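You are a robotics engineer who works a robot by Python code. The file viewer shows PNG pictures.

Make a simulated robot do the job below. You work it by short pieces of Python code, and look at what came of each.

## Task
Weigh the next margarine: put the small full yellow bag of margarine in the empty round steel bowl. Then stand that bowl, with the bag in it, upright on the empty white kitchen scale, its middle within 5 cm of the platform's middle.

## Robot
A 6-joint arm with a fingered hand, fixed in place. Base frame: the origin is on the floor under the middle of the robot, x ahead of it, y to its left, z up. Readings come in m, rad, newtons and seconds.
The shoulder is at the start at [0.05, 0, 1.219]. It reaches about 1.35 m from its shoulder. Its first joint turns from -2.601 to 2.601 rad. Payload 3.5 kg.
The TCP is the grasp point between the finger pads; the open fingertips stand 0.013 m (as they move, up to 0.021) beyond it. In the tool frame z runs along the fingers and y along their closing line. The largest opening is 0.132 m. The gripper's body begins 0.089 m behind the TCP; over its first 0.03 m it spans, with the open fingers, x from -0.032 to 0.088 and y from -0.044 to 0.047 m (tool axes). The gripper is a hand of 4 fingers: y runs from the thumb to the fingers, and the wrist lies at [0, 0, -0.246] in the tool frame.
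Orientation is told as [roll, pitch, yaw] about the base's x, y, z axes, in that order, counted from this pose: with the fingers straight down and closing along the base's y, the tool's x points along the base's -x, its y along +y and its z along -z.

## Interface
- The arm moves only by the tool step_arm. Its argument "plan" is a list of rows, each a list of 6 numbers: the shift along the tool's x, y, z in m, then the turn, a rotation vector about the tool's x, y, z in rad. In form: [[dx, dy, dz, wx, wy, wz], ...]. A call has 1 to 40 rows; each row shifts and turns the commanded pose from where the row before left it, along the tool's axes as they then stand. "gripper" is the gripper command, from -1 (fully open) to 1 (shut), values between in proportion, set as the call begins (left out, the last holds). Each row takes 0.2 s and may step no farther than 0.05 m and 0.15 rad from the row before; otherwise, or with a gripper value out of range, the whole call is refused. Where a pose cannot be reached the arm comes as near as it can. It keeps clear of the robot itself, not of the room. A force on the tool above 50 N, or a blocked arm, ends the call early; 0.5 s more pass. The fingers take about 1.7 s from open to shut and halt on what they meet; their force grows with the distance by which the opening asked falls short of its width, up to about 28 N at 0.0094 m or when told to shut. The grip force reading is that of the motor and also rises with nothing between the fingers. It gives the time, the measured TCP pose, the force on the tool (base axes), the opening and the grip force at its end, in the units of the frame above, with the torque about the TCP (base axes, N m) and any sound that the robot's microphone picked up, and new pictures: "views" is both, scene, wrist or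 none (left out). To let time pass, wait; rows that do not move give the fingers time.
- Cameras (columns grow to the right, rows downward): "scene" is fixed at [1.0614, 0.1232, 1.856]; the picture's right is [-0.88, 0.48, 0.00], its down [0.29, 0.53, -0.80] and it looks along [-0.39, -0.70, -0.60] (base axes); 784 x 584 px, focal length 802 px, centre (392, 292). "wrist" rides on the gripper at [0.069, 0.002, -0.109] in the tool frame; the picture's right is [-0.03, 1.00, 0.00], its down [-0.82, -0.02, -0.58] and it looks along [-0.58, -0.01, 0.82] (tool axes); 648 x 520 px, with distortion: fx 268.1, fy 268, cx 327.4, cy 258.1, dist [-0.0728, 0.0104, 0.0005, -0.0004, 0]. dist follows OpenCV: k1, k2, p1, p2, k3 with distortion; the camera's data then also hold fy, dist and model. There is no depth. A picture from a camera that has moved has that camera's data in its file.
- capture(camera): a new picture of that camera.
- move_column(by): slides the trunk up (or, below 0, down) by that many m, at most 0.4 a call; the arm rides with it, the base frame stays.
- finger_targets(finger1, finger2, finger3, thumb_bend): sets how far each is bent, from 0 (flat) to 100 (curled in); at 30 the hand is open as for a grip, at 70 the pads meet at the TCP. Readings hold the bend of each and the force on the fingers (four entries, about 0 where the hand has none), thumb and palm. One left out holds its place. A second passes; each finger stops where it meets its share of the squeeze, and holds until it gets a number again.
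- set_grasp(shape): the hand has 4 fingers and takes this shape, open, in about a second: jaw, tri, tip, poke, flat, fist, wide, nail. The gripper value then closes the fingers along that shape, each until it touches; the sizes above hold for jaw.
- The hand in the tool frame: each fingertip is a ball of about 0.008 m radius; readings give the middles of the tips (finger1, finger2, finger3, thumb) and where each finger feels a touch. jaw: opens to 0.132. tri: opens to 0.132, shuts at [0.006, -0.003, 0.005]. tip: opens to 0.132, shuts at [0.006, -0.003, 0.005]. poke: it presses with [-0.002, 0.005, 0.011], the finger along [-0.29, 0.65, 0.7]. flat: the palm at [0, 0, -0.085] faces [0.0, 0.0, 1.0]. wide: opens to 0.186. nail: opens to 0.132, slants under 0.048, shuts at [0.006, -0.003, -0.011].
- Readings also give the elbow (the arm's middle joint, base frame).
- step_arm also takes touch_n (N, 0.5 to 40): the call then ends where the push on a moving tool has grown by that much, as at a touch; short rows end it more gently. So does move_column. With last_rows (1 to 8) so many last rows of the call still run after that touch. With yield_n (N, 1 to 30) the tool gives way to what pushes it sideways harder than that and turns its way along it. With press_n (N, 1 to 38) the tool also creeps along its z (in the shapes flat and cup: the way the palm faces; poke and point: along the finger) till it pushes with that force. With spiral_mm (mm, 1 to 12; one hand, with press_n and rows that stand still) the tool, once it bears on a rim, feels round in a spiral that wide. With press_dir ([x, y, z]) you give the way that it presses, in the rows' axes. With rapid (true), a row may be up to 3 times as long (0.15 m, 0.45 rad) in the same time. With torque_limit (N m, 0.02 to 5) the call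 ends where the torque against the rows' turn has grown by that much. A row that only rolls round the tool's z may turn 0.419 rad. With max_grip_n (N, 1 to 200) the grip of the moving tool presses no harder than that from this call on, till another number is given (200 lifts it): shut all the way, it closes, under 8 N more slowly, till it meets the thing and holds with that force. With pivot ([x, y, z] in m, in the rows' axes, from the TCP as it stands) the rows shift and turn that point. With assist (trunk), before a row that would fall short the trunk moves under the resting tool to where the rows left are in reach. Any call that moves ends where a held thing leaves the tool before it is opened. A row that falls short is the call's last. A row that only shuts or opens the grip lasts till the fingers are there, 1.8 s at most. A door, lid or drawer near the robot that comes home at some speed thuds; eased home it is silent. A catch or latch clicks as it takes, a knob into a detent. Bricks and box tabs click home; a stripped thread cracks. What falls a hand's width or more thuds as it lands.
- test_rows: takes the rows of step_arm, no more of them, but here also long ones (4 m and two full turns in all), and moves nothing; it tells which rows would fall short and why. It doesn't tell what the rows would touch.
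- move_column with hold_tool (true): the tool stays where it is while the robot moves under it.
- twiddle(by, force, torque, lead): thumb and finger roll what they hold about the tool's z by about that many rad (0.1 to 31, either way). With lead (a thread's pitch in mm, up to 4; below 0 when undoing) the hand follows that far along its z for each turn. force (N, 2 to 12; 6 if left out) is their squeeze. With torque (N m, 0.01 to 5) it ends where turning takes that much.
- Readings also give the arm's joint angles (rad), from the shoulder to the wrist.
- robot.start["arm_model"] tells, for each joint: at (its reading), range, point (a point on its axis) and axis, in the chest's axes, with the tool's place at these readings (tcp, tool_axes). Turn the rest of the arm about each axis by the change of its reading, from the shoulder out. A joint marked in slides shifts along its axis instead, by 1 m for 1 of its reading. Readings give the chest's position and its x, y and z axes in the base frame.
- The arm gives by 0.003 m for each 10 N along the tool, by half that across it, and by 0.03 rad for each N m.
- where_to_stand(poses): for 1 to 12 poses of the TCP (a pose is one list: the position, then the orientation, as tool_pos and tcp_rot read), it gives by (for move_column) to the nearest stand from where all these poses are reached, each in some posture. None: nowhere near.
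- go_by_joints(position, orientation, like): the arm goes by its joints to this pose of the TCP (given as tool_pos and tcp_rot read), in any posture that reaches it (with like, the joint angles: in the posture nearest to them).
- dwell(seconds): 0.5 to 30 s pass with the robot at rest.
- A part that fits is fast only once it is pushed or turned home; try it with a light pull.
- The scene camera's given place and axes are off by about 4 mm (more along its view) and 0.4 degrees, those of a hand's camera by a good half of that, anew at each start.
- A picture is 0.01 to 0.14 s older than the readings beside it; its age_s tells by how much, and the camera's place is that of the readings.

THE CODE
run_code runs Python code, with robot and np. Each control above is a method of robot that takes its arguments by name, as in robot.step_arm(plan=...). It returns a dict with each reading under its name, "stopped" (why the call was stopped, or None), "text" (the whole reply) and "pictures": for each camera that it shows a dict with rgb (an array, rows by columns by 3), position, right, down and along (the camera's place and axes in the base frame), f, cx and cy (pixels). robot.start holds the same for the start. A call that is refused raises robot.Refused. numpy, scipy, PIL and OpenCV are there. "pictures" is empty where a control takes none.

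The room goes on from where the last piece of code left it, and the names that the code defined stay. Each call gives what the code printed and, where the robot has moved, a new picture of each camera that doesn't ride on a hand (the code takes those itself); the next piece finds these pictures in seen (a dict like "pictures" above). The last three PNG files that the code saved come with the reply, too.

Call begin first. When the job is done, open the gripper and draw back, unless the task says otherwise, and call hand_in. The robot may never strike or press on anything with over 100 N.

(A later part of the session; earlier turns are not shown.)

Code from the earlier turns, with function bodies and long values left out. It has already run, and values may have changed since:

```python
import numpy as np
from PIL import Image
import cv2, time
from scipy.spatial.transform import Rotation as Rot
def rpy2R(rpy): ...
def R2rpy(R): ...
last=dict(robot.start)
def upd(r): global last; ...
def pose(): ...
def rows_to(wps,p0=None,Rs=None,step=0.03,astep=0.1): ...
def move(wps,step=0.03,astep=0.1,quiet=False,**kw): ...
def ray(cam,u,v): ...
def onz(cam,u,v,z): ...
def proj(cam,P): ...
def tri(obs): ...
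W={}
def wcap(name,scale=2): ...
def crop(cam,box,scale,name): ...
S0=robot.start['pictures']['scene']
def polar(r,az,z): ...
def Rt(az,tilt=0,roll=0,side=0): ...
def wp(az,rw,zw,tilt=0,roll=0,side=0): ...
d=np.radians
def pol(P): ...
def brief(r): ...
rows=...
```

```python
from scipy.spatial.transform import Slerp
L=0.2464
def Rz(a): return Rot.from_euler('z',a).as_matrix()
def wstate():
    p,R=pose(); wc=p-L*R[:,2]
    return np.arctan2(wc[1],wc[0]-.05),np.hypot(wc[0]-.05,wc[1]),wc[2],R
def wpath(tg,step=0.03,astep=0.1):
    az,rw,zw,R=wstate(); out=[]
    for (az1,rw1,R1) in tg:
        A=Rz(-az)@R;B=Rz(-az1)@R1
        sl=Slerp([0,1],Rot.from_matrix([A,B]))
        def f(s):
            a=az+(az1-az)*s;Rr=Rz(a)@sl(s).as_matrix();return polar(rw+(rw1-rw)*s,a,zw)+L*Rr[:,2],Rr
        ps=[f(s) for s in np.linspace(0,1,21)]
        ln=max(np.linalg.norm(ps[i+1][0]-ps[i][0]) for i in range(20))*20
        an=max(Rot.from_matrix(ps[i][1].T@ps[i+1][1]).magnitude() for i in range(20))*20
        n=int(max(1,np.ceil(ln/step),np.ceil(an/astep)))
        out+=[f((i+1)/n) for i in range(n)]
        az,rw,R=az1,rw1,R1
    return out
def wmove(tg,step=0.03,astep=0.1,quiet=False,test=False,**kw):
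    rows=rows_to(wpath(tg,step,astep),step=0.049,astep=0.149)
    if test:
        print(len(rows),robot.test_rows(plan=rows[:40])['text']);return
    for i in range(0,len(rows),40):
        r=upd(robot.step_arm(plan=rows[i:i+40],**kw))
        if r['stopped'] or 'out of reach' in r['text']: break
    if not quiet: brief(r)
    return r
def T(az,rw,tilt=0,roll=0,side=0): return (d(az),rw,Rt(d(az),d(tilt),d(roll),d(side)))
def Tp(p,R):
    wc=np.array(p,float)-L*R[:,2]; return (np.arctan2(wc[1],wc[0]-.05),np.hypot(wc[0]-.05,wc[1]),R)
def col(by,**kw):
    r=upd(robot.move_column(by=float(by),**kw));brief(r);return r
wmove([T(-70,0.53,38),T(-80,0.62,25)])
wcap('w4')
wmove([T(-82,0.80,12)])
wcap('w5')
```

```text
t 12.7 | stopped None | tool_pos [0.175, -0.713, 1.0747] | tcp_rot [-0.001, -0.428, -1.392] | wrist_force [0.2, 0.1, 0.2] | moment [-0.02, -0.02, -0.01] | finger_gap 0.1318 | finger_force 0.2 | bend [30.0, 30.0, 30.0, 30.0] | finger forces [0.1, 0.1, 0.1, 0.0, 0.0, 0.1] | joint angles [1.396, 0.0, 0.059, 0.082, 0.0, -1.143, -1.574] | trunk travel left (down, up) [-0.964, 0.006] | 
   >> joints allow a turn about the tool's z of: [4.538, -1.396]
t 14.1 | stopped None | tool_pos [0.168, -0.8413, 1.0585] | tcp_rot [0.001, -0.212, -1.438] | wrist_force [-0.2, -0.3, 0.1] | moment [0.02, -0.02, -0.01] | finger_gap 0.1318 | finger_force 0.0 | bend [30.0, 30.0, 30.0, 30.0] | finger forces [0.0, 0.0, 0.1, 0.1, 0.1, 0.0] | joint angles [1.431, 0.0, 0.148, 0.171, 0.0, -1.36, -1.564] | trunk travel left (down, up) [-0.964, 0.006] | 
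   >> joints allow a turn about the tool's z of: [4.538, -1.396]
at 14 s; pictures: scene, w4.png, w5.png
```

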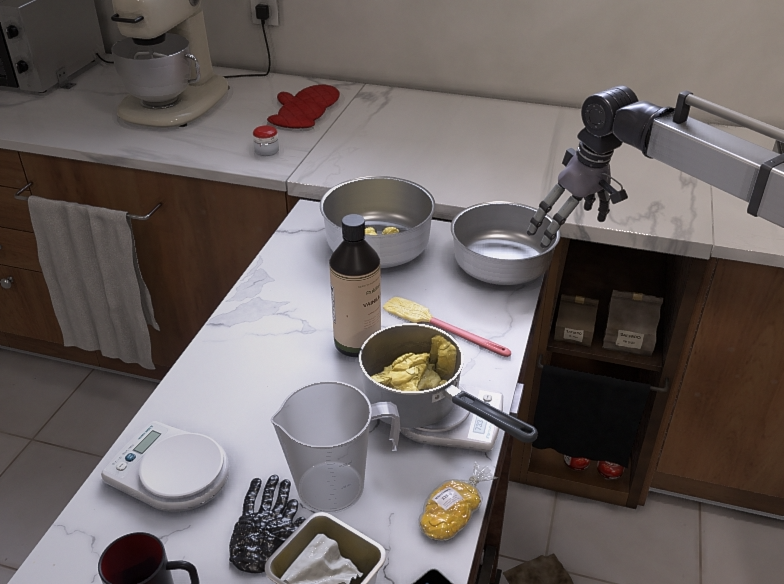

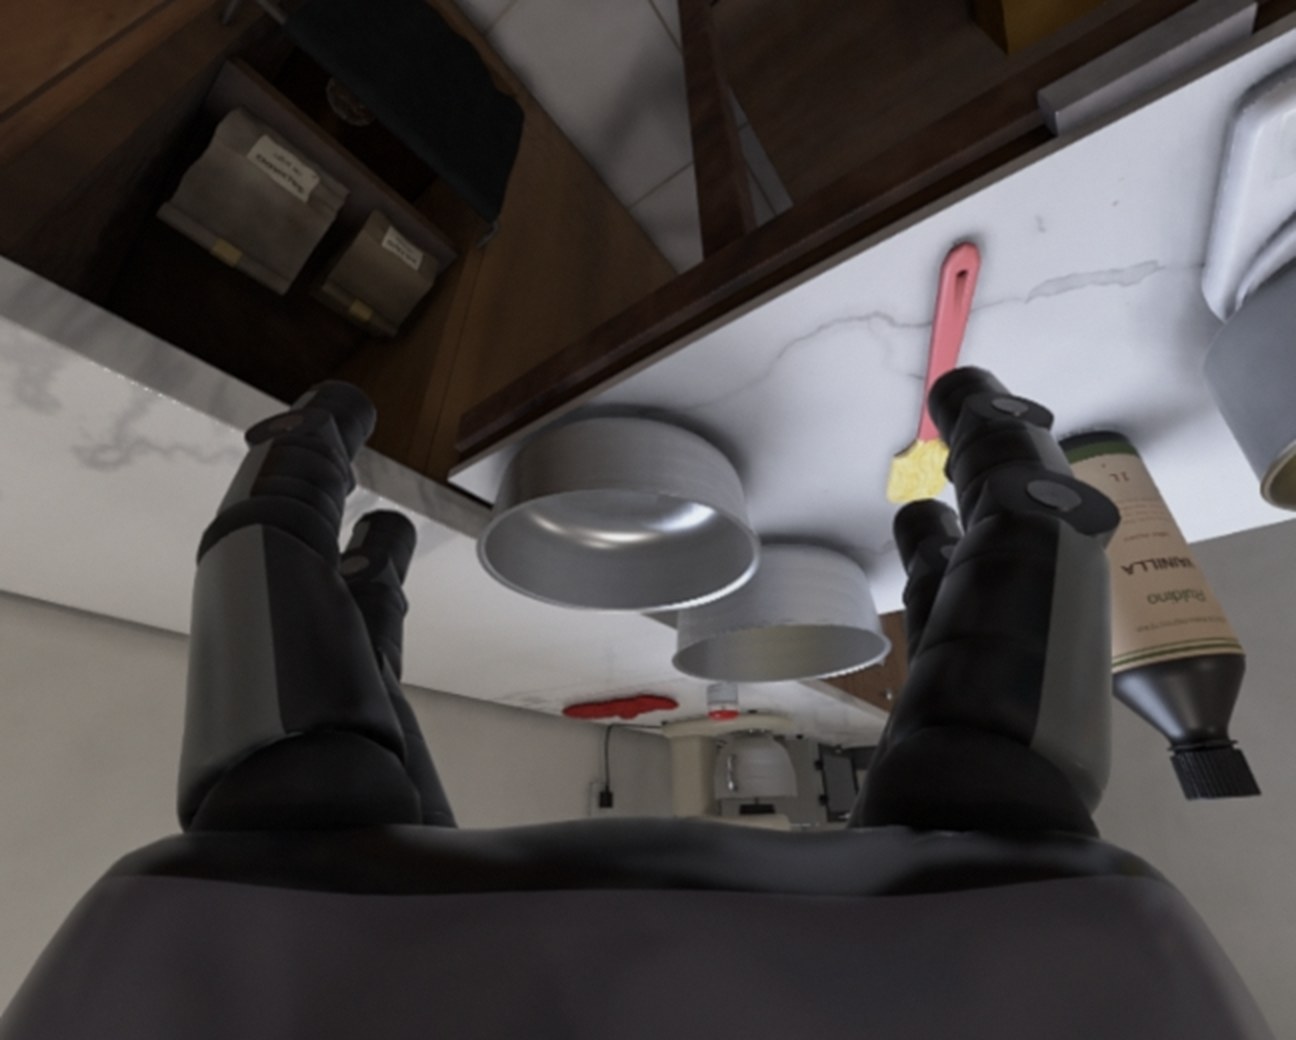

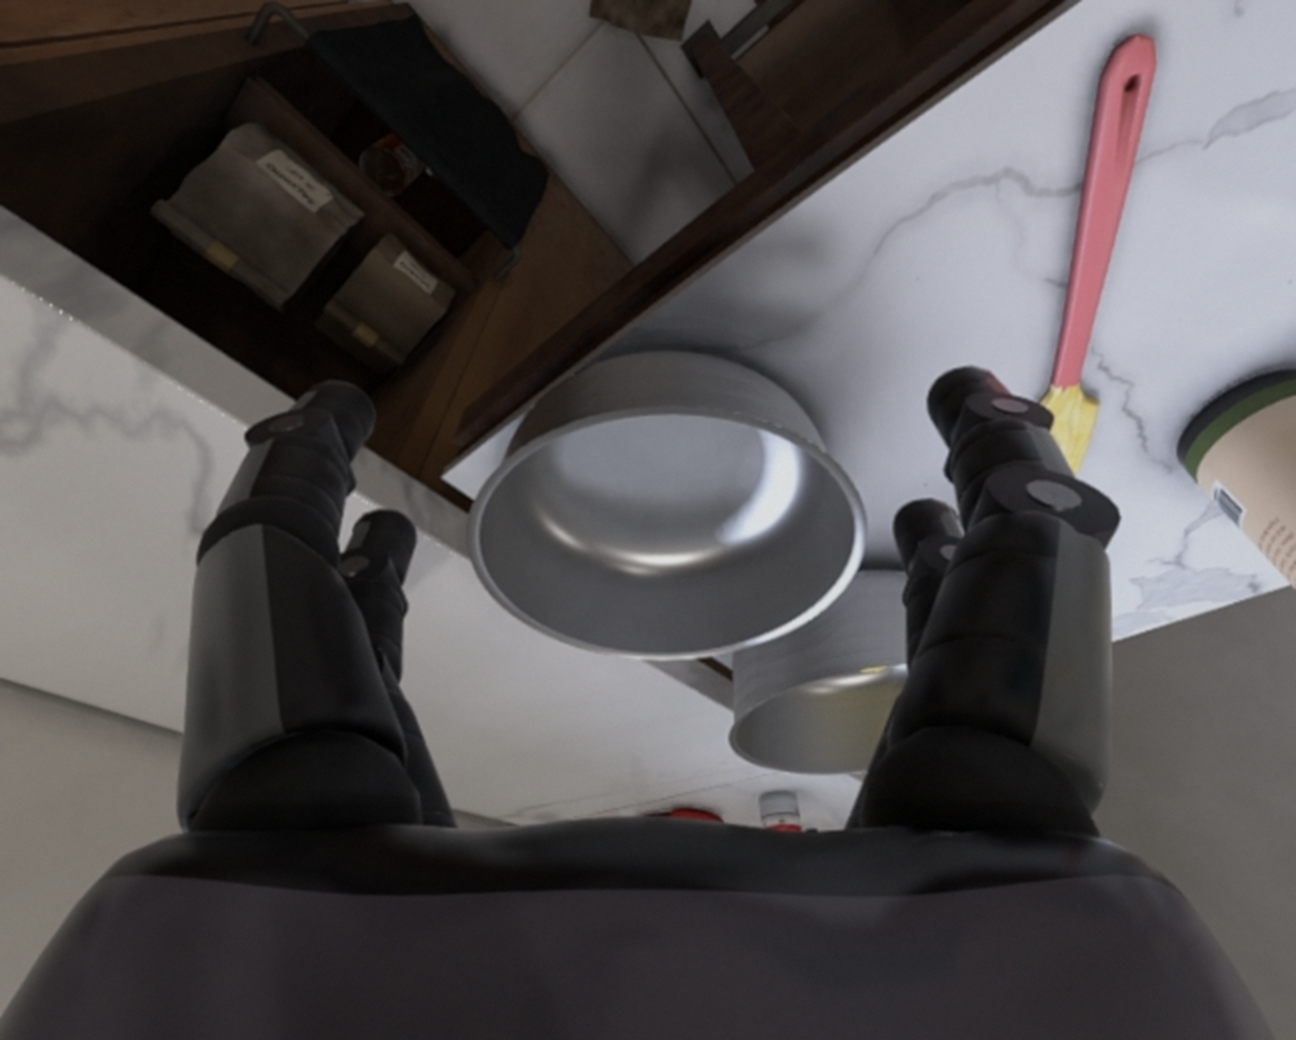

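```python
from scipy.optimize import least_squares
from PIL import ImageDraw
def fitcirc(obs,x0):
    th=np.linspace(0,2*np.pi,1440)
    def res(x):
        C=np.stack([x[0]+x[3]*np.cos(th),x[1]+x[3]*np.sin(th),x[2]+0*th],1);o=[]
        for cam,pts in obs:
            q=proj(cam,C).astype(np.float32).reshape(-1,1,2)
            for p in pts: o.append(cv2.pointPolygonTest(q,(float(p[0]),float(p[1])),True))
        return np.array(o)
    s=least_squares(res,x0,diff_step=1e-4,x_scale=0.01);return s.x,np.round(s.fun,1)
def circ(x,n=200):
    th=np.linspace(0,2*np.pi,n);return np.stack([x[0]+x[3]*np.cos(th),x[1]+x[3]*np.sin(th),x[2]+0*th],1)
def overlay(cam,curves,name,box=None,scale=2):
    im=Image.fromarray(cam['rgb'])
    if box is None: box=(0,0,im.width,im.height)
    im=im.crop(box);im=im.resize((im.width*scale,im.height*scale),Image.LANCZOS);dr=ImageDraw.Draw(im)
    for c in curves:
        q=(proj(cam,c)+0.5-np.array(box[:2]))*scale
        for a in q: dr.ellipse([a[0]-1.2,a[1]-1.2,a[0]+1.2,a[1]+1.2],fill=(255,0,0))
    im.save(name)
h=lambda l:(np.array(l,float)/2-0.25)
o5=h([(468,535),(868,530),(660,660),(665,405),(520,620),(820,612),(520,448),(820,445)])
o4=h([(476,548),(761,550),(620,611),(620,488)])
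oS=h([(902,455),(1121,472),(1005,402),(1015,521)])
bx,f=fitcirc([(W['w5'],o5),(W['w4'],o4),(S0,oS)],[0.173,-0.996,0.96,0.1]);print(bx,f,pol(bx))
bx2,f=fitcirc([(W['w5'],o5),(W['w4'],o4)],[0.173,-0.996,0.96,0.1]);print(bx2,f)
print('vein',tri([(W['w5'],1008/2,174/2),(W['w4'],875/2,315/2)]))
print('corner',tri([(W['w5'],443/2,477/2),(W['w4'],449/2,478/2)]))
print('spat',tri([(W['w5'],1131/2,84/2),(W['w4'],960/2,270/2),(W['w3'],88/2,172/2)]))
print('cap',tri([(W['w4'],1222/2,797/2),(S0,353.5,220)]))
overlay(W['w5'],[circ(bx,100)],'c1.png',(200,150,470,350),4)
overlay(S0,[circ(bx,100)],'c2.png',(430,180,580,300),7)
```

```text
[ 0.1905 -0.9835  0.9715  0.1075] [ 0.8  0.4 -0.7  1.4 -0.  -0.2  0.9  0.4  0.8 -1.4  2.4 -2.5  0.7 -4.5
 -2.8 -0.2] r=0.993 az=-81.9
[ 0.1925 -0.9952  0.9629  0.1121] [-0.2  0.1 -0.6  0.3 -0.3 -0.1 -0.3 -0.4  0.7  0.3  1.   0.2]
vein (array([ 0.3271, -0.7967,  0.8806]), [0.00019362597972061895, 0.0001936259797206237])
corner (array([ 0.0395, -1.0213,  0.8766]), [0.0010567548892760294, 0.0010567548892761213])
spat (array([ 0.354 , -0.7548,  0.8893]), [0.00138214695504888, 0.00102037780597958, 0.0005758729540241867])
cap (array([ 0.5672, -0.9026,  1.1498]), [0.002530712784856379, 0.002530712784856225])
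at 14 s; pictures: c1.png, c2.png
```

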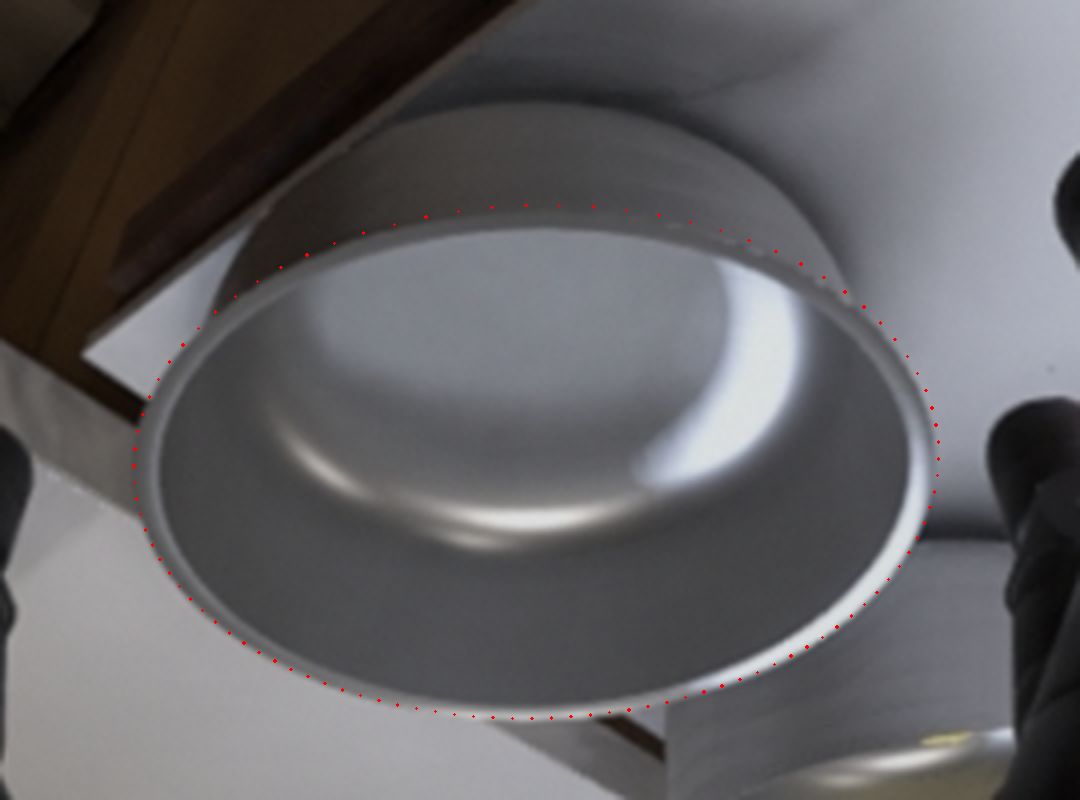

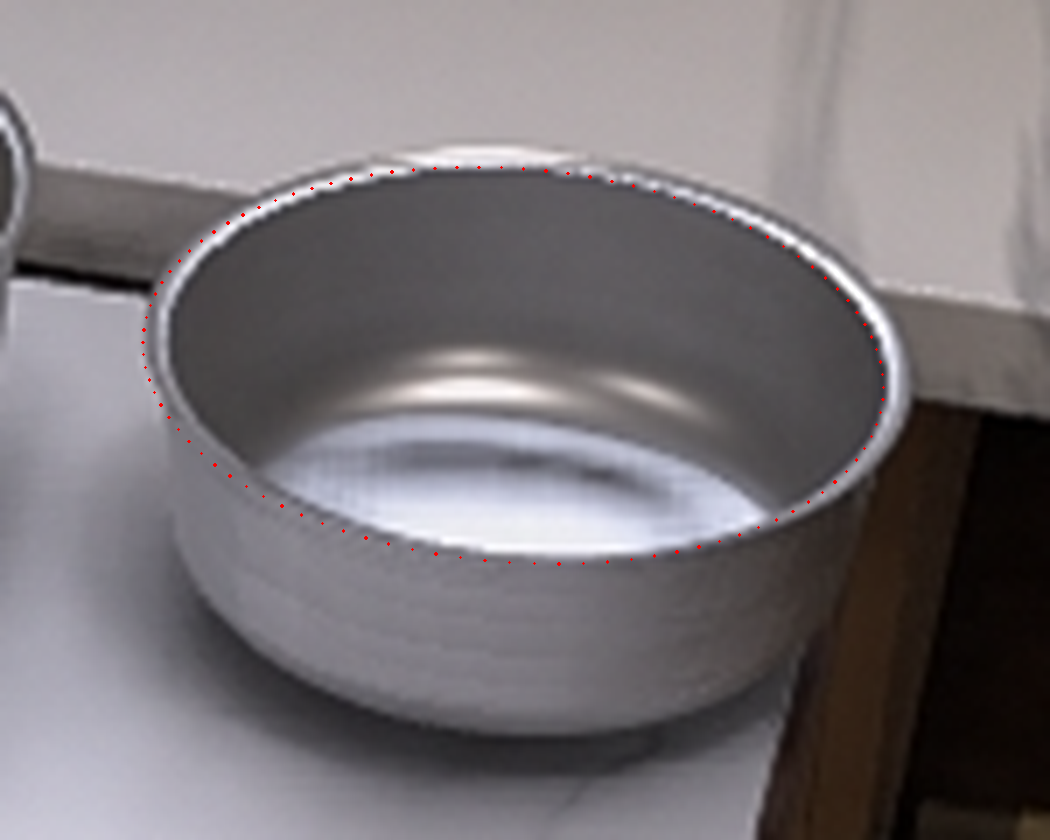

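```python
BOWL=np.array([0.192,-0.992,0.965,0.111]);TZ=0.878
def yellow(cam,box):
    hsv=cv2.cvtColor(cam['rgb'],cv2.COLOR_RGB2HSV)
    m=((hsv[...,0]>12)&(hsv[...,0]<32)&(hsv[...,1]>110)&(hsv[...,2]>70)).astype(np.uint8)
    mm=np.zeros_like(m);mm[box[1]:box[3],box[0]:box[2]]=1;m*=mm
    pts=cv2.convexHull(cv2.findNonZero(m)).reshape(-1,2);return pts
for cam,box in [(S0,(410,470,490,550)),(W['w2'],(320,100,430,175)),(W['w3'],(335,20,450,110))]:
    P=np.array([onz(cam,u,v,0.893)[:2] for u,v in yellow(cam,box)],np.float32)
    print(cv2.minAreaRect(P*1000))
wmove([T(-75,0.56,20),T(-50,0.53,15,90)])
r=upd(robot.step_arm(plan=[[0]*6]*2,gripper=1,views='both'));brief(r);print(r['fingertips'])
crop(r['pictures']['scene'],(500,280,740,540),4,'c1.png')
wcap('w6')
```

```text
((625.0360717773438, -494.9464111328125), (109.83771514892578, 65.9153823852539), 29.78707504272461)
((625.3799438476562, -495.00732421875), (96.57445526123047, 71.77164459228516), 42.89353942871094)
((625.07080078125, -495.32861328125), (97.14839172363281, 70.95993041992188), 43.532493591308594)
t 17.8 | stopped None | tool_pos [0.3766, -0.5169, 1.0634] | tcp_rot [0.244, -0.144, -2.126] | wrist_force [-0.2, -1.2, 0.2] | moment [0.0, 0.0, -0.02] | finger_gap 0.1318 | finger_force 0.1 | bend [30.0, 30.0, 30.0, 30.0] | finger forces [0.0, 0.1, 0.0, 0.1, 0.0, 0.1] | joint angles [0.998, 0.0, 0.021, 0.04, -0.021, -1.288, -0.459] | trunk travel left (down, up) [-0.964, 0.006] | 
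   >> out of reach, approached as far as the arm can: row 17 (row 17: the arm can't take that pose from this posture; short by 0.012 m and 0.052 rad)
   >> joints allow a turn about the tool's z of: [3.316, -2.443]
t 23.3 | stopped None | tool_pos [0.3763, -0.5171, 1.0634] | tcp_rot [0.244, -0.142, -2.124] | wrist_force [-0.5, 0.0, 0.1] | moment [0.02, -0.02, -0.04] | finger_gap 0.0 | finger_force 28.1 | bend [71.0, 71.0, 71.0, 70.0] | finger forces [0.0, 0.0, 0.1, 0.0, 0.0, 0.0] | joint angles [1.0, 0.0, 0.021, 0.04, -0.019, -1.288, -0.463] | trunk travel left (down, up) [-0.964, 0.006] | 
   >> mean force: [0.0, -0.08, 0.05]
   >> joints allow a turn about the tool's z of: [3.316, -2.443]
[[0.0179, 0.0036, 0.0051], [-0.0177, 0.0047, 0.005], [-0.0179, -0.0056, 0.0049], [0.018, -0.0046, 0.0049]]
at 23 s; pictures: scene, c1.png, w6.png
```

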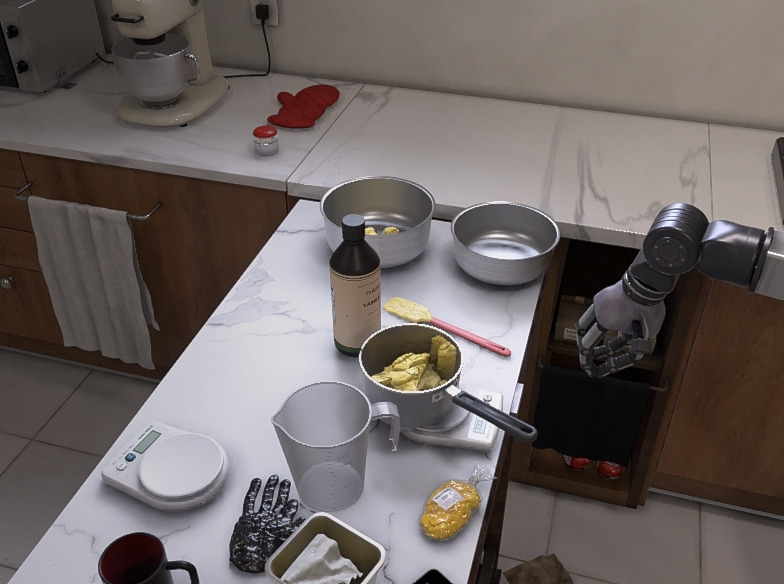

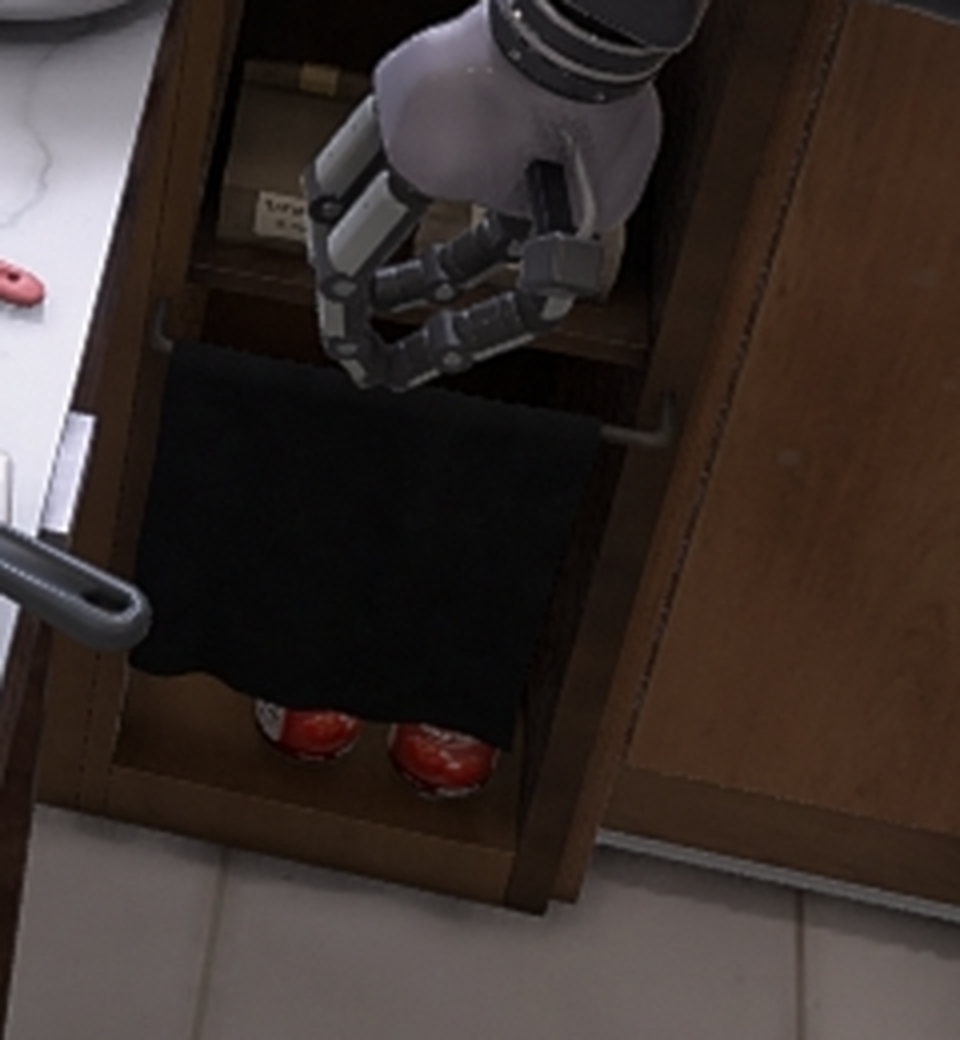

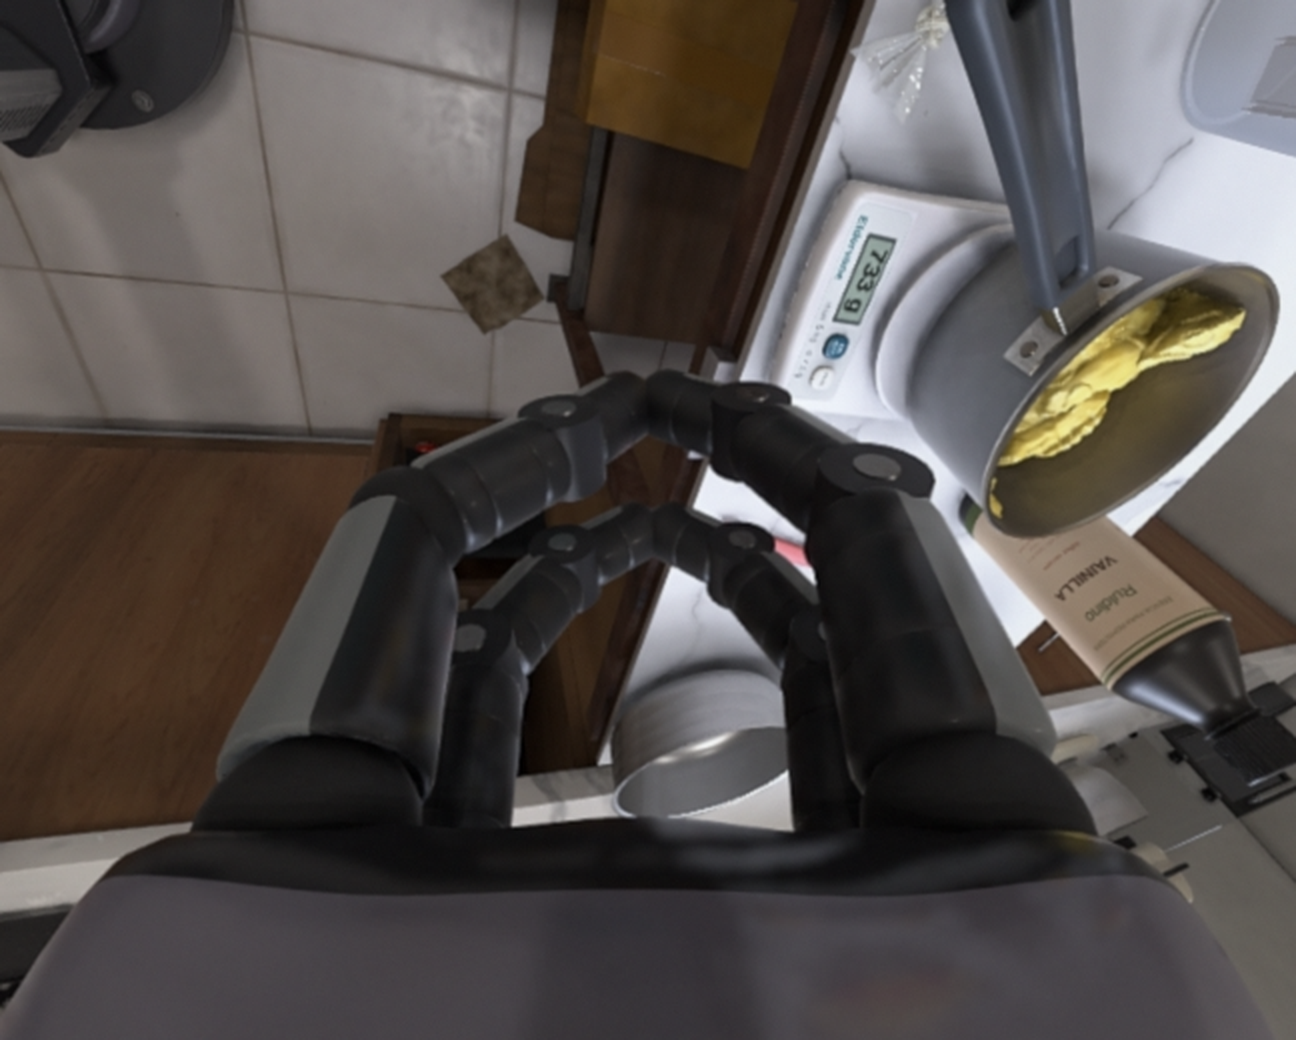

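```python
import re,ast
def tips(row):
    t=robot.test_rows(plan=[row])['text']
    m=re.search(r'\(base frame\): (\[\[.*\]\])',t); return np.array(ast.literal_eval(m.group(1)))
def cmdpose():
    a=tips([0]*6).mean(0);x=tips([2,0,0,0,0,0]).mean(0)-a;y=tips([0,2,0,0,0,0]).mean(0)-a
    M=np.stack([x/2,y/2,np.cross(x,y)/4],1);U,_,Vt=np.linalg.svd(M);R=U@Vt
    return a-R@np.array(last['fingertips']).mean(0),R
pc,Rc=cmdpose();p,R=pose()
print(pc,p,R2rpy(Rc),R2rpy(R),pc-L*Rc[:,2],p-L*R[:,2],last['chest position'])
def tooluv(cam,p,R,u,v,x):
    o,dd=ray(cam,u,v);o=R.T@(o-p);dd=R.T@dd;return o+dd*(x-o[0])/dd[0]
for n,u,v in [('R pip',877,466),('R dip',752,398),('L dip',552,408),('tip',645,390)]:
    print(n,tooluv(W['w6'],p,R,u/2,v/2,0.027 if n!='tip' else 0.018))
for n,u,v in [('R pip',1053,495),('R dip',1008,406),('L dip',278,426)]:
    print('open',n,tooluv(W['w6'],p,R,u/2,v/2,0.027))
for n,u,v in [('R inner pip',808,535),('R inner dip',715,470),('R inner tip',660,430),('L inner pip',465,550),('L inner dip',600,485)]:
    print(n,tooluv(W['w6'],p,R,u/2,v/2,0.018))
print('handle hole',tri([(W['w2'],602/2,316/2),(W['w3'],632/2,156/2)]))
print('rivet',tri([(W['w6'],1108/2,282/2),(W['w3'],546/2,358/2),(W['w2'],533/2,463/2)]))
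```

```text
Traceback (most recent call last):
  File "code11", line 10, in <module>
    pc,Rc=cmdpose();p,R=pose()
          ~~~~~~~^^
  File "code11", line 7, in cmdpose
    a=tips([0]*6).mean(0);x=tips([2,0,0,0,0,0]).mean(0)-a;y=tips([0,2,0,0,0,0]).mean(0)-a
                            ~~~~^^^^^^^^^^^^^^^
  File "code11", line 4, in tips
    t=robot.test_rows(plan=[row])['text']
      ~~~~~~~~~~~~~~~^^^^^^^^^^^^
Refused: 2 is not a number from -1.5 to 1.5
at 23 s; pictures: scene
```

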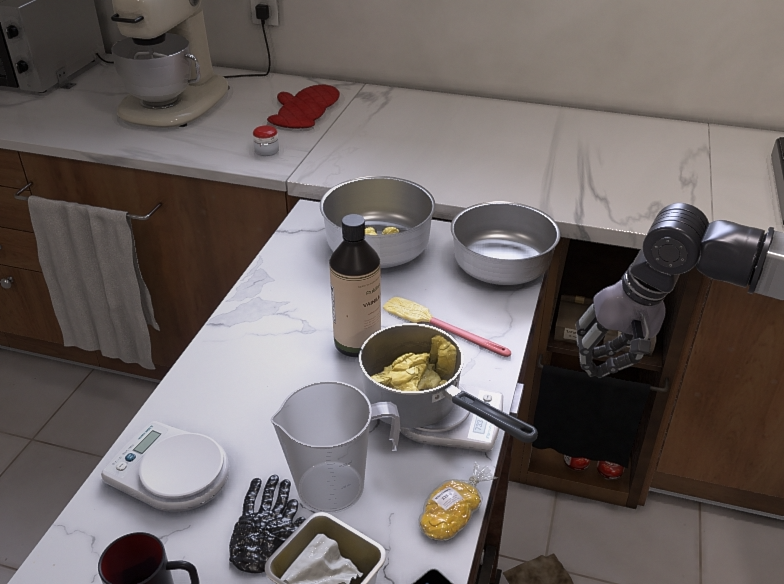

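```python
def cmdpose():
    a=tips([0]*6).mean(0);x=tips([1,0,0,0,0,0]).mean(0)-a;y=tips([0,1,0,0,0,0]).mean(0)-a
    M=np.stack([x,y,np.cross(x,y)],1);U,_,Vt=np.linalg.svd(M);R=U@Vt
    return a-R@np.array(last['fingertips']).mean(0),R
t0=time.time();pc,Rc=cmdpose();p,R=pose();print(time.time()-t0)
print(pc,p,R2rpy(Rc),R2rpy(R),pc-L*Rc[:,2],p-L*R[:,2],last['chest position'])
def tooluv(cam,p,R,u,v,x):
    o,dd=ray(cam,u,v);o=R.T@(o-p);dd=R.T@dd;return o+dd*(x-o[0])/dd[0]
for n,u,v in [('R pip',877,466),('R dip',752,398),('L dip',552,408),('tip',645,390)]:
    print(n,tooluv(W['w6'],p,R,u/2,v/2,0.027 if n!='tip' else 0.018))
for n,u,v in [('R pip',1053,495),('R dip',1008,406),('L dip',278,426)]:
    print('open',n,tooluv(W['w6'],p,R,u/2,v/2,0.027))
for n,u,v in [('R inner pip',808,535),('R inner dip',715,470),('R inner tip',660,430),('L inner pip',465,550),('L inner dip',600,485)]:
    print(n,tooluv(W['w6'],p,R,u/2,v/2,0.018))
print('handle hole',tri([(W['w2'],602/2,316/2),(W['w3'],632/2,156/2)]))
print('rivet',tri([(W['w6'],1108/2,282/2),(W['w3'],546/2,358/2),(W['w2'],533/2,463/2)]))
```

```text
0.9868488311767578
[ 0.3754 -0.5143  1.0639] [ 0.3763 -0.5171  1.0634] [ 0.2484 -0.139  -2.1296] [ 0.244 -0.142 -2.124] [ 0.3416 -0.4542  1.3004] [ 0.3434 -0.457   1.3001] [-0.0001, 0.0008, 1.2987]
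R pip [ 0.027   0.0348 -0.036 ]
R dip [ 0.027  0.019 -0.008]
L dip [ 0.027  -0.021  -0.0105]
tip [ 0.018  -0.0033  0.0199]
open R pip [ 0.027   0.0585 -0.0453]
open R dip [ 0.027   0.0693 -0.0133]
open L dip [ 0.027  -0.0761 -0.0143]
R inner pip [ 0.018   0.0235 -0.0419]
R inner dip [ 0.018   0.0107 -0.021 ]
R inner tip [ 0.018   0.0003 -0.0032]
L inner pip [ 0.018  -0.0308 -0.0439]
L inner dip [ 0.018  -0.0109 -0.0255]
handle hole (array([ 0.5086, -0.4784,  1.0186]), [1.4733787568252973e-05, 1.473378756817125e-05])
rivet (array([ 0.5734, -0.6264,  0.9821]), [0.0005200613645756063, 0.00043397012034012555, 8.613731340954162e-05])
at 23 s; pictures: scene
```

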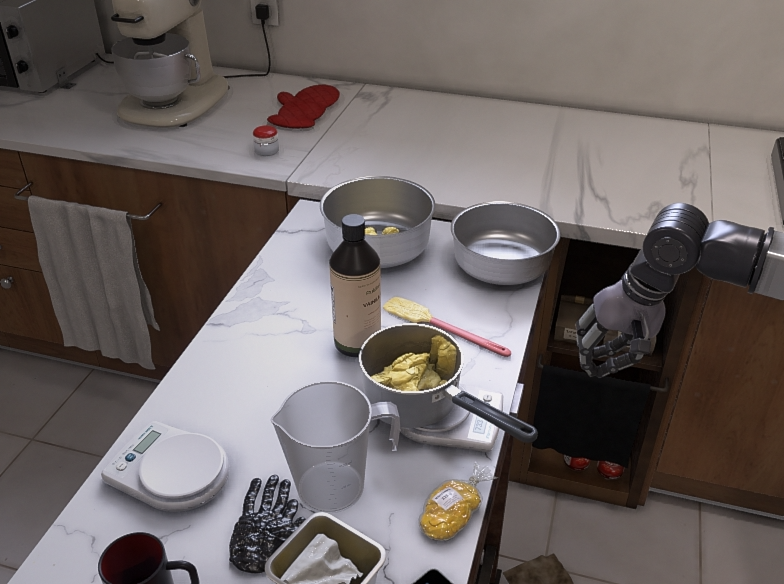

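```python
def zc(): return 1.3045-last['trunk travel left (down, up)'][1]
def wmove(tg,step=0.03,astep=0.1,quiet=False,test=False,**kw):
    p0,Rs=cmdpose(); wc=p0-L*Rs[:,2]
    az,rw,R=np.arctan2(wc[1],wc[0]-.05),np.hypot(wc[0]-.05,wc[1]),Rs; zw=zc(); out=[]
    for (az1,rw1,R1) in tg:
        sl=Slerp([0,1],Rot.from_matrix([Rz(-az)@R,Rz(-az1)@R1]))
        def f(s):
            a=az+(az1-az)*s;Rr=Rz(a)@sl(s).as_matrix();return polar(rw+(rw1-rw)*s,a,zw)+L*Rr[:,2],Rr
        ps=[f(s) for s in np.linspace(0,1,21)]
        ln=max(np.linalg.norm(ps[i+1][0]-ps[i][0]) for i in range(20))*20
        an=max(Rot.from_matrix(ps[i][1].T@ps[i+1][1]).magnitude() for i in range(20))*20
        n=int(max(1,np.ceil(ln/step),np.ceil(an/astep)))
        out+=[f((i+1)/n) for i in range(n)]
        az,rw,R=az1,rw1,R1
    rows=rows_to(out,p0=p0,Rs=Rs,step=0.049,astep=0.149)
    if test:
        print(len(rows),robot.test_rows(plan=rows[:40])['text']);return
    for i in range(0,len(rows),40):
        r=upd(robot.step_arm(plan=rows[i:i+40],**kw))
        if r['stopped'] or 'out of reach' in r['text']: break
    if not quiet: brief(r)
    return r
def grip(gap=None,g=None,n=2,**kw):
    if g is None: g=1-2*gap/0.132
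    r=upd(robot.step_arm(plan=[[0]*6]*n,gripper=float(g),**kw));brief(r);return r
print('jug handle low',tri([(S0,394,448),(W['w3'],703/2,357/2),(W['w2'],680/2,460/2)]))
print('spout',onz(S0,272,420,1.036))
grip(0.132)
wmove([T(-45,0.53,20,90),T(-39,0.58,20,90)])
Rb=Rt(d(-52),0,d(90))
wmove([Tp([0.635,-0.47,0],Rb)])
wcap('w7')
```

```text
jug handle low (array([ 0.6643, -0.5899,  0.9579]), [0.002964556474911963, 0.0018295841597406937, 0.001136712315689123])
spout [ 0.8247 -0.6529  1.036 ]
t 24.9 | stopped None | tool_pos [0.3763, -0.5171, 1.0634] | tcp_rot [0.244, -0.142, -2.124] | wrist_force [0.0, -0.1, -0.7] | moment [0.02, -0.01, 0.0] | finger_gap 0.1315 | finger_force 0.1 | bend [30.0, 30.0, 30.0, 30.0] | finger forces [0.0, 0.0, 0.1, 0.0, 0.0, 0.0] | joint angles [1.0, 0.0, 0.021, 0.04, -0.019, -1.288, -0.463] | trunk travel left (down, up) [-0.964, 0.006] | 
   >> mean force: [-0.2, 0.15, -0.05]
   >> joints allow a turn about the tool's z of: [3.316, -2.443]
t 27.0 | stopped None | tool_pos [0.5662, -0.4178, 1.0667] | tcp_rot [0.346, 0.002, -2.254] | wrist_force [-0.2, 0.8, -0.2] | moment [0.02, -0.04, -0.02] | finger_gap 0.1315 | finger_force 0.0 | bend [30.0, 30.0, 30.0, 30.0] | finger forces [0.1, 0.0, 0.0, 0.1, 0.1, 0.0] | joint angles [0.682, 0.0, 0.042, 0.059, 0.0, -1.225, 0.002] | trunk travel left (down, up) [-0.964, 0.006] | 
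   >> joints allow a turn about the tool's z of: [2.967, -2.967]
t 28.4 | stopped None | tool_pos [0.6332, -0.4714, 1.0532] | tcp_rot [-0.001, -0.004, -2.478] | wrist_force [0.3, -0.8, 0.3] | moment [-0.04, 0.02, 0.0] | finger_gap 0.1315 | finger_force 0.0 | bend [30.0, 30.0, 30.0, 30.0] | finger forces [0.1, 0.0, 0.0, 0.1, 0.0, 0.0] | joint angles [0.677, 0.0, 0.127, 0.145, -0.003, -1.573, 0.232] | trunk travel left (down, up) [-0.964, 0.006] | 
   >> joints allow a turn about the tool's z of: [2.793, -3.142]
at 28 s; pictures: scene, w7.png
```

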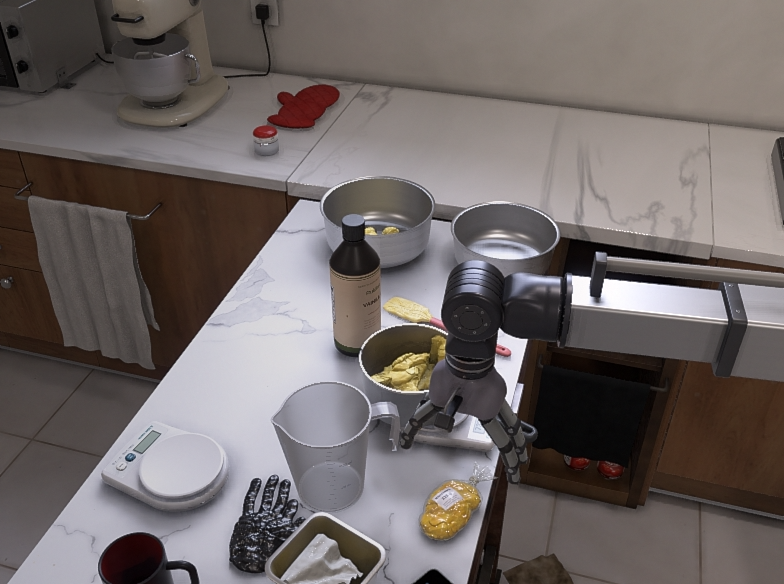

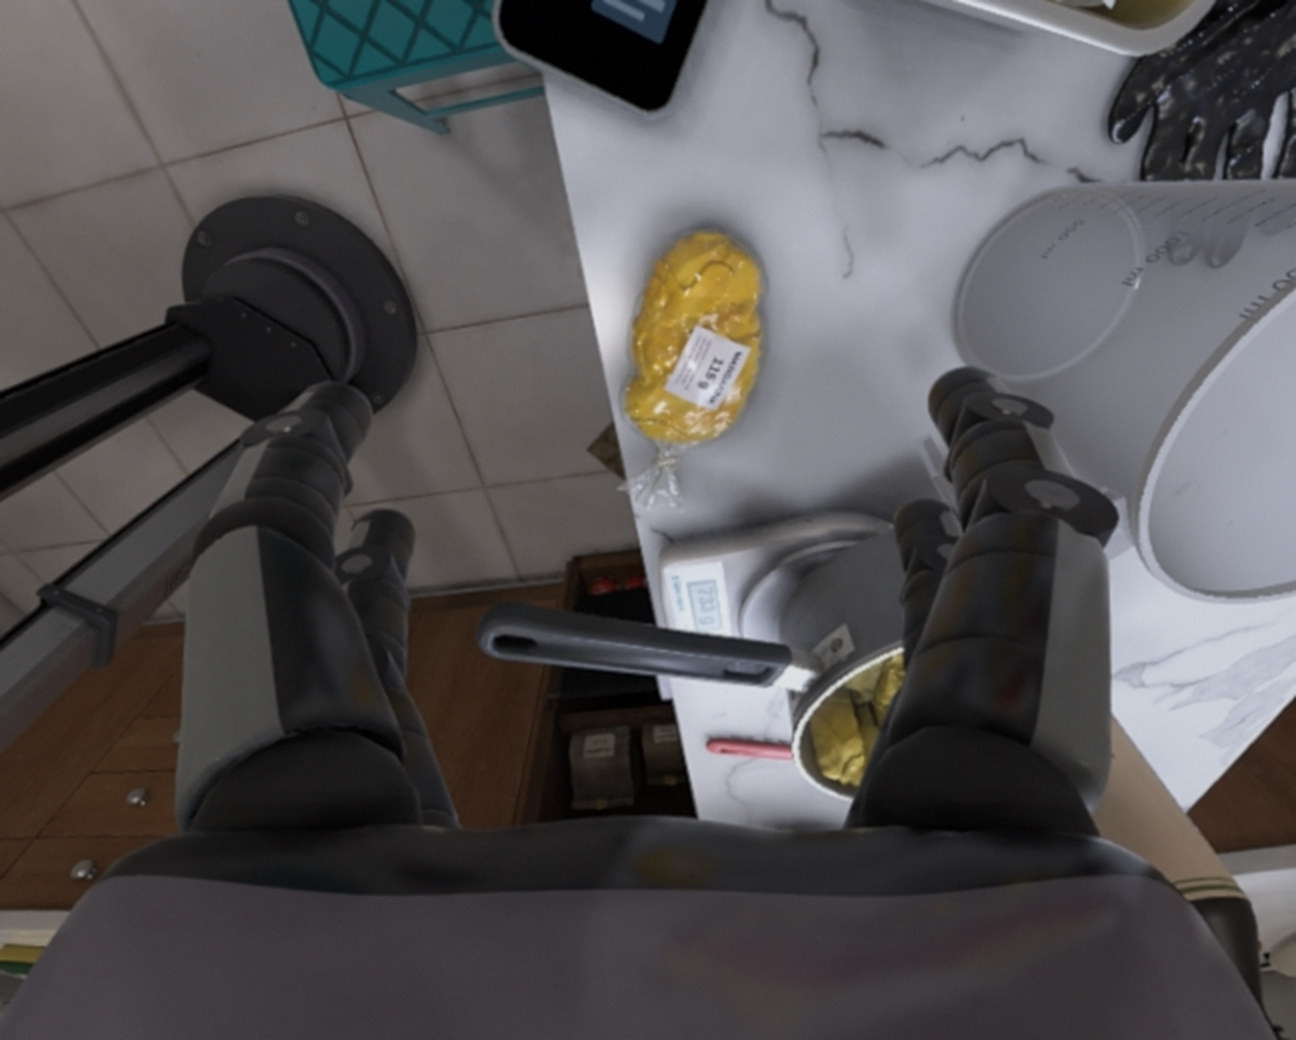

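```python
def ortho(cam,c,half,z,name,n=900):
    xs=np.linspace(c[0]-half,c[0]+half,n);ys=np.linspace(c[1]+half,c[1]-half,n)
    X,Y=np.meshgrid(xs,ys);q=proj(cam,np.stack([X.ravel(),Y.ravel(),np.full(X.size,z)],1)).astype(np.float32)
    im=Image.fromarray(cv2.remap(cam['rgb'],q[:,0].reshape(n,n),q[:,1].reshape(n,n),cv2.INTER_CUBIC));dr=ImageDraw.Draw(im)
    st=0.02 if half<0.15 else 0.05
    for x in np.arange(np.ceil(xs[0]/st)*st,xs[-1],st):
        u=(x-xs[0])/(2*half)*(n-1);dr.line([u,0,u,n],fill=(0,160,255));dr.text((u+2,2),'%.2f'%x,fill=(255,0,0))
    for y in np.arange(np.ceil(ys[-1]/st)*st,ys[0],st):
        v=(ys[0]-y)/(2*half)*(n-1);dr.line([0,v,n,v],fill=(0,160,255));dr.text((2,v+2),'%.2f'%y,fill=(255,0,0))
    im.save(name)
ortho(W['w7'],(0.625,-0.495),0.1,0.893,'c1.png')
P=np.array([onz(W['w7'],u,v,0.893)[:2] for u,v in yellow(W['w7'],(300,105,390,230))],np.float32);print(cv2.minAreaRect(P*1000))
print('label',tri([(W['w7'],708/2,367/2),(W['w3'],774/2,174/2),(W['w2'],741/2,305/2)]))
print('vein',tri([(W['w7'],848/2,276/2),(W['w3'],796/2,243/2)]))
print('jug handle low',tri([(W['w7'],923/2,440/2),(W['w3'],717/2,355/2)]))
crop(W['w3'],(325,140,435,280),7,'c2.png')
crop(S0,(340,380,420,470),10,'c3.png')
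```

```text
((633.2342529296875, -496.42218017578125), (105.48229217529297, 63.878929138183594), 29.881071090698242)
label (array([ 0.6307, -0.5066,  0.9027]), [0.0010387978696667559, 0.0010381629852876868, 0.00020332661540416598])
vein (array([ 0.7044, -0.5394,  0.8779]), [0.0004967183419482481, 0.000496718341948397])
jug handle low (array([ 0.6745, -0.5878,  0.9541]), [0.0006154234611633479, 0.0006154234611634433])
at 28 s; pictures: c1.png, c2.png, c3.png
```

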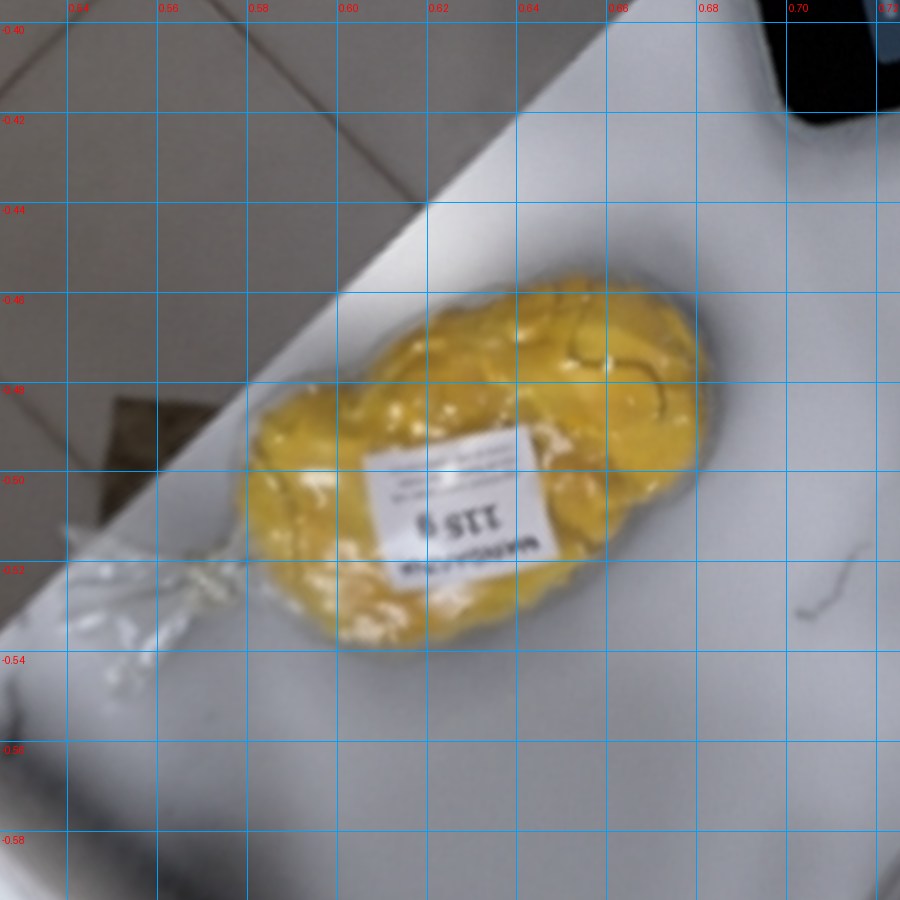

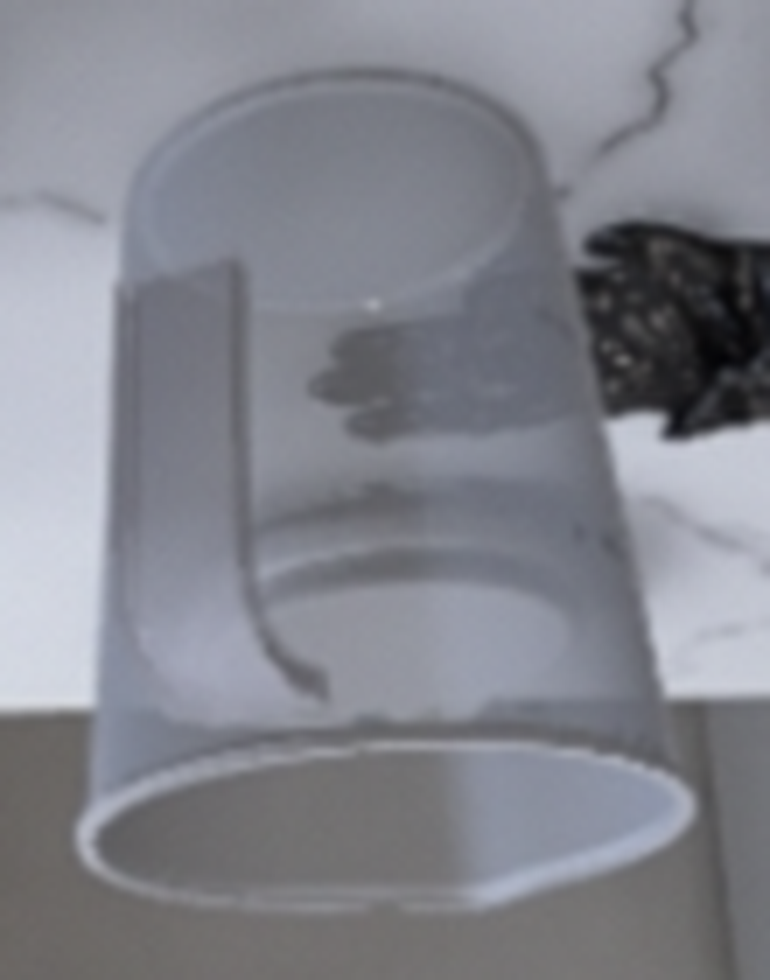

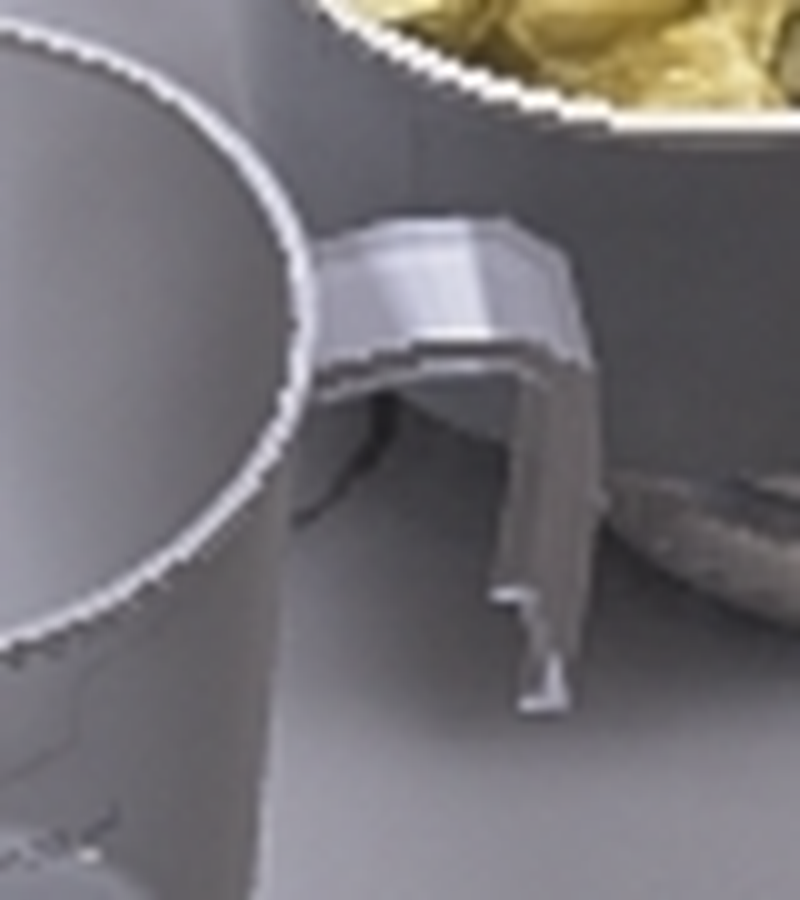

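```python
r=grip(0.066);print(r['fingertips'])
r=grip(0.092);print(r['fingertips'])
Rb=Rt(d(-62),0,d(90))
wmove([Tp([0.631,-0.496,0],Rb)],step=0.015)
col(-0.11,touch_n=5)
wcap('w8')
```

```text
t 30.2 | stopped None | tool_pos [0.6333, -0.4716, 1.053] | tcp_rot [0.001, -0.001, -2.478] | wrist_force [-0.5, 1.1, -0.1] | moment [0.0, -0.01, -0.02] | finger_gap 0.0657 | finger_force 0.0 | bend [50.0, 50.0, 50.0, 50.0] | finger forces [0.0, 0.1, 0.0, 0.0, 0.0, 0.1] | joint angles [0.677, 0.0, 0.126, 0.145, -0.002, -1.571, 0.229] | trunk travel left (down, up) [-0.964, 0.006] | 
   >> mean force: [-0.07, -0.05, 0.06]
   >> joints allow a turn about the tool's z of: [2.793, -3.142]
[[0.0178, 0.0403, 0.0058], [-0.0175, 0.0406, 0.0057], [-0.0182, -0.04, 0.0046], [0.018, -0.0422, 0.0053]]
t 31.3 | stopped None | tool_pos [0.6333, -0.4716, 1.053] | tcp_rot [0.001, -0.001, -2.478] | wrist_force [-0.4, 0.4, -0.4] | moment [0.0, 0.0, -0.01] | finger_gap 0.0896 | finger_force 0.0 | bend [42.0, 42.0, 42.0, 43.0] | finger forces [0.1, 0.0, 0.0, 0.0, 0.1, 0.0] | joint angles [0.677, 0.0, 0.126, 0.145, -0.002, -1.571, 0.229] | trunk travel left (down, up) [-0.964, 0.006] | 
   >> mean force: [-0.03, -0.06, 0.07]
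   >> joints allow a turn about the tool's z of: [2.793, -3.142]
[[0.0181, 0.0543, 0.0047], [-0.0175, 0.0545, 0.0055], [-0.0175, -0.0541, 0.005], [0.0178, -0.054, 0.0047]]
t 32.2 | stopped None | tool_pos [0.6313, -0.4959, 1.0519] | tcp_rot [0.001, 0.001, -2.653] | wrist_force [-0.5, 0.0, -0.6] | moment [-0.02, 0.01, 0.03] | finger_gap 0.0896 | finger_force 0.0 | bend [42.0, 42.0, 42.0, 43.0] | finger forces [0.1, 0.0, 0.1, 0.0, 0.1, 0.0] | joint angles [0.705, 0.0, 0.133, 0.152, 0.0, -1.571, 0.377] | trunk travel left (down, up) [-0.964, 0.006] | 
   >> joints allow a turn about the tool's z of: [2.618, -3.316]
t 39.5 | stopped None | tool_pos [0.6312, -0.4952, 0.9429] | tcp_rot [0.001, 0.001, -2.651] | wrist_force [-0.3, 0.0, -0.5] | moment [-0.02, 0.0, -0.01] | finger_gap 0.0896 | finger_force 0.1 | bend [42.0, 42.0, 42.0, 43.0] | finger forces [0.0, 0.0, 0.1, 0.1, 0.1, 0.0] | joint angles [0.707, 0.0, 0.133, 0.15, 0.0, -1.571, 0.374] | trunk travel left (down, up) [-0.854, 0.116] |
at 40 s; pictures: scene, w8.png
```

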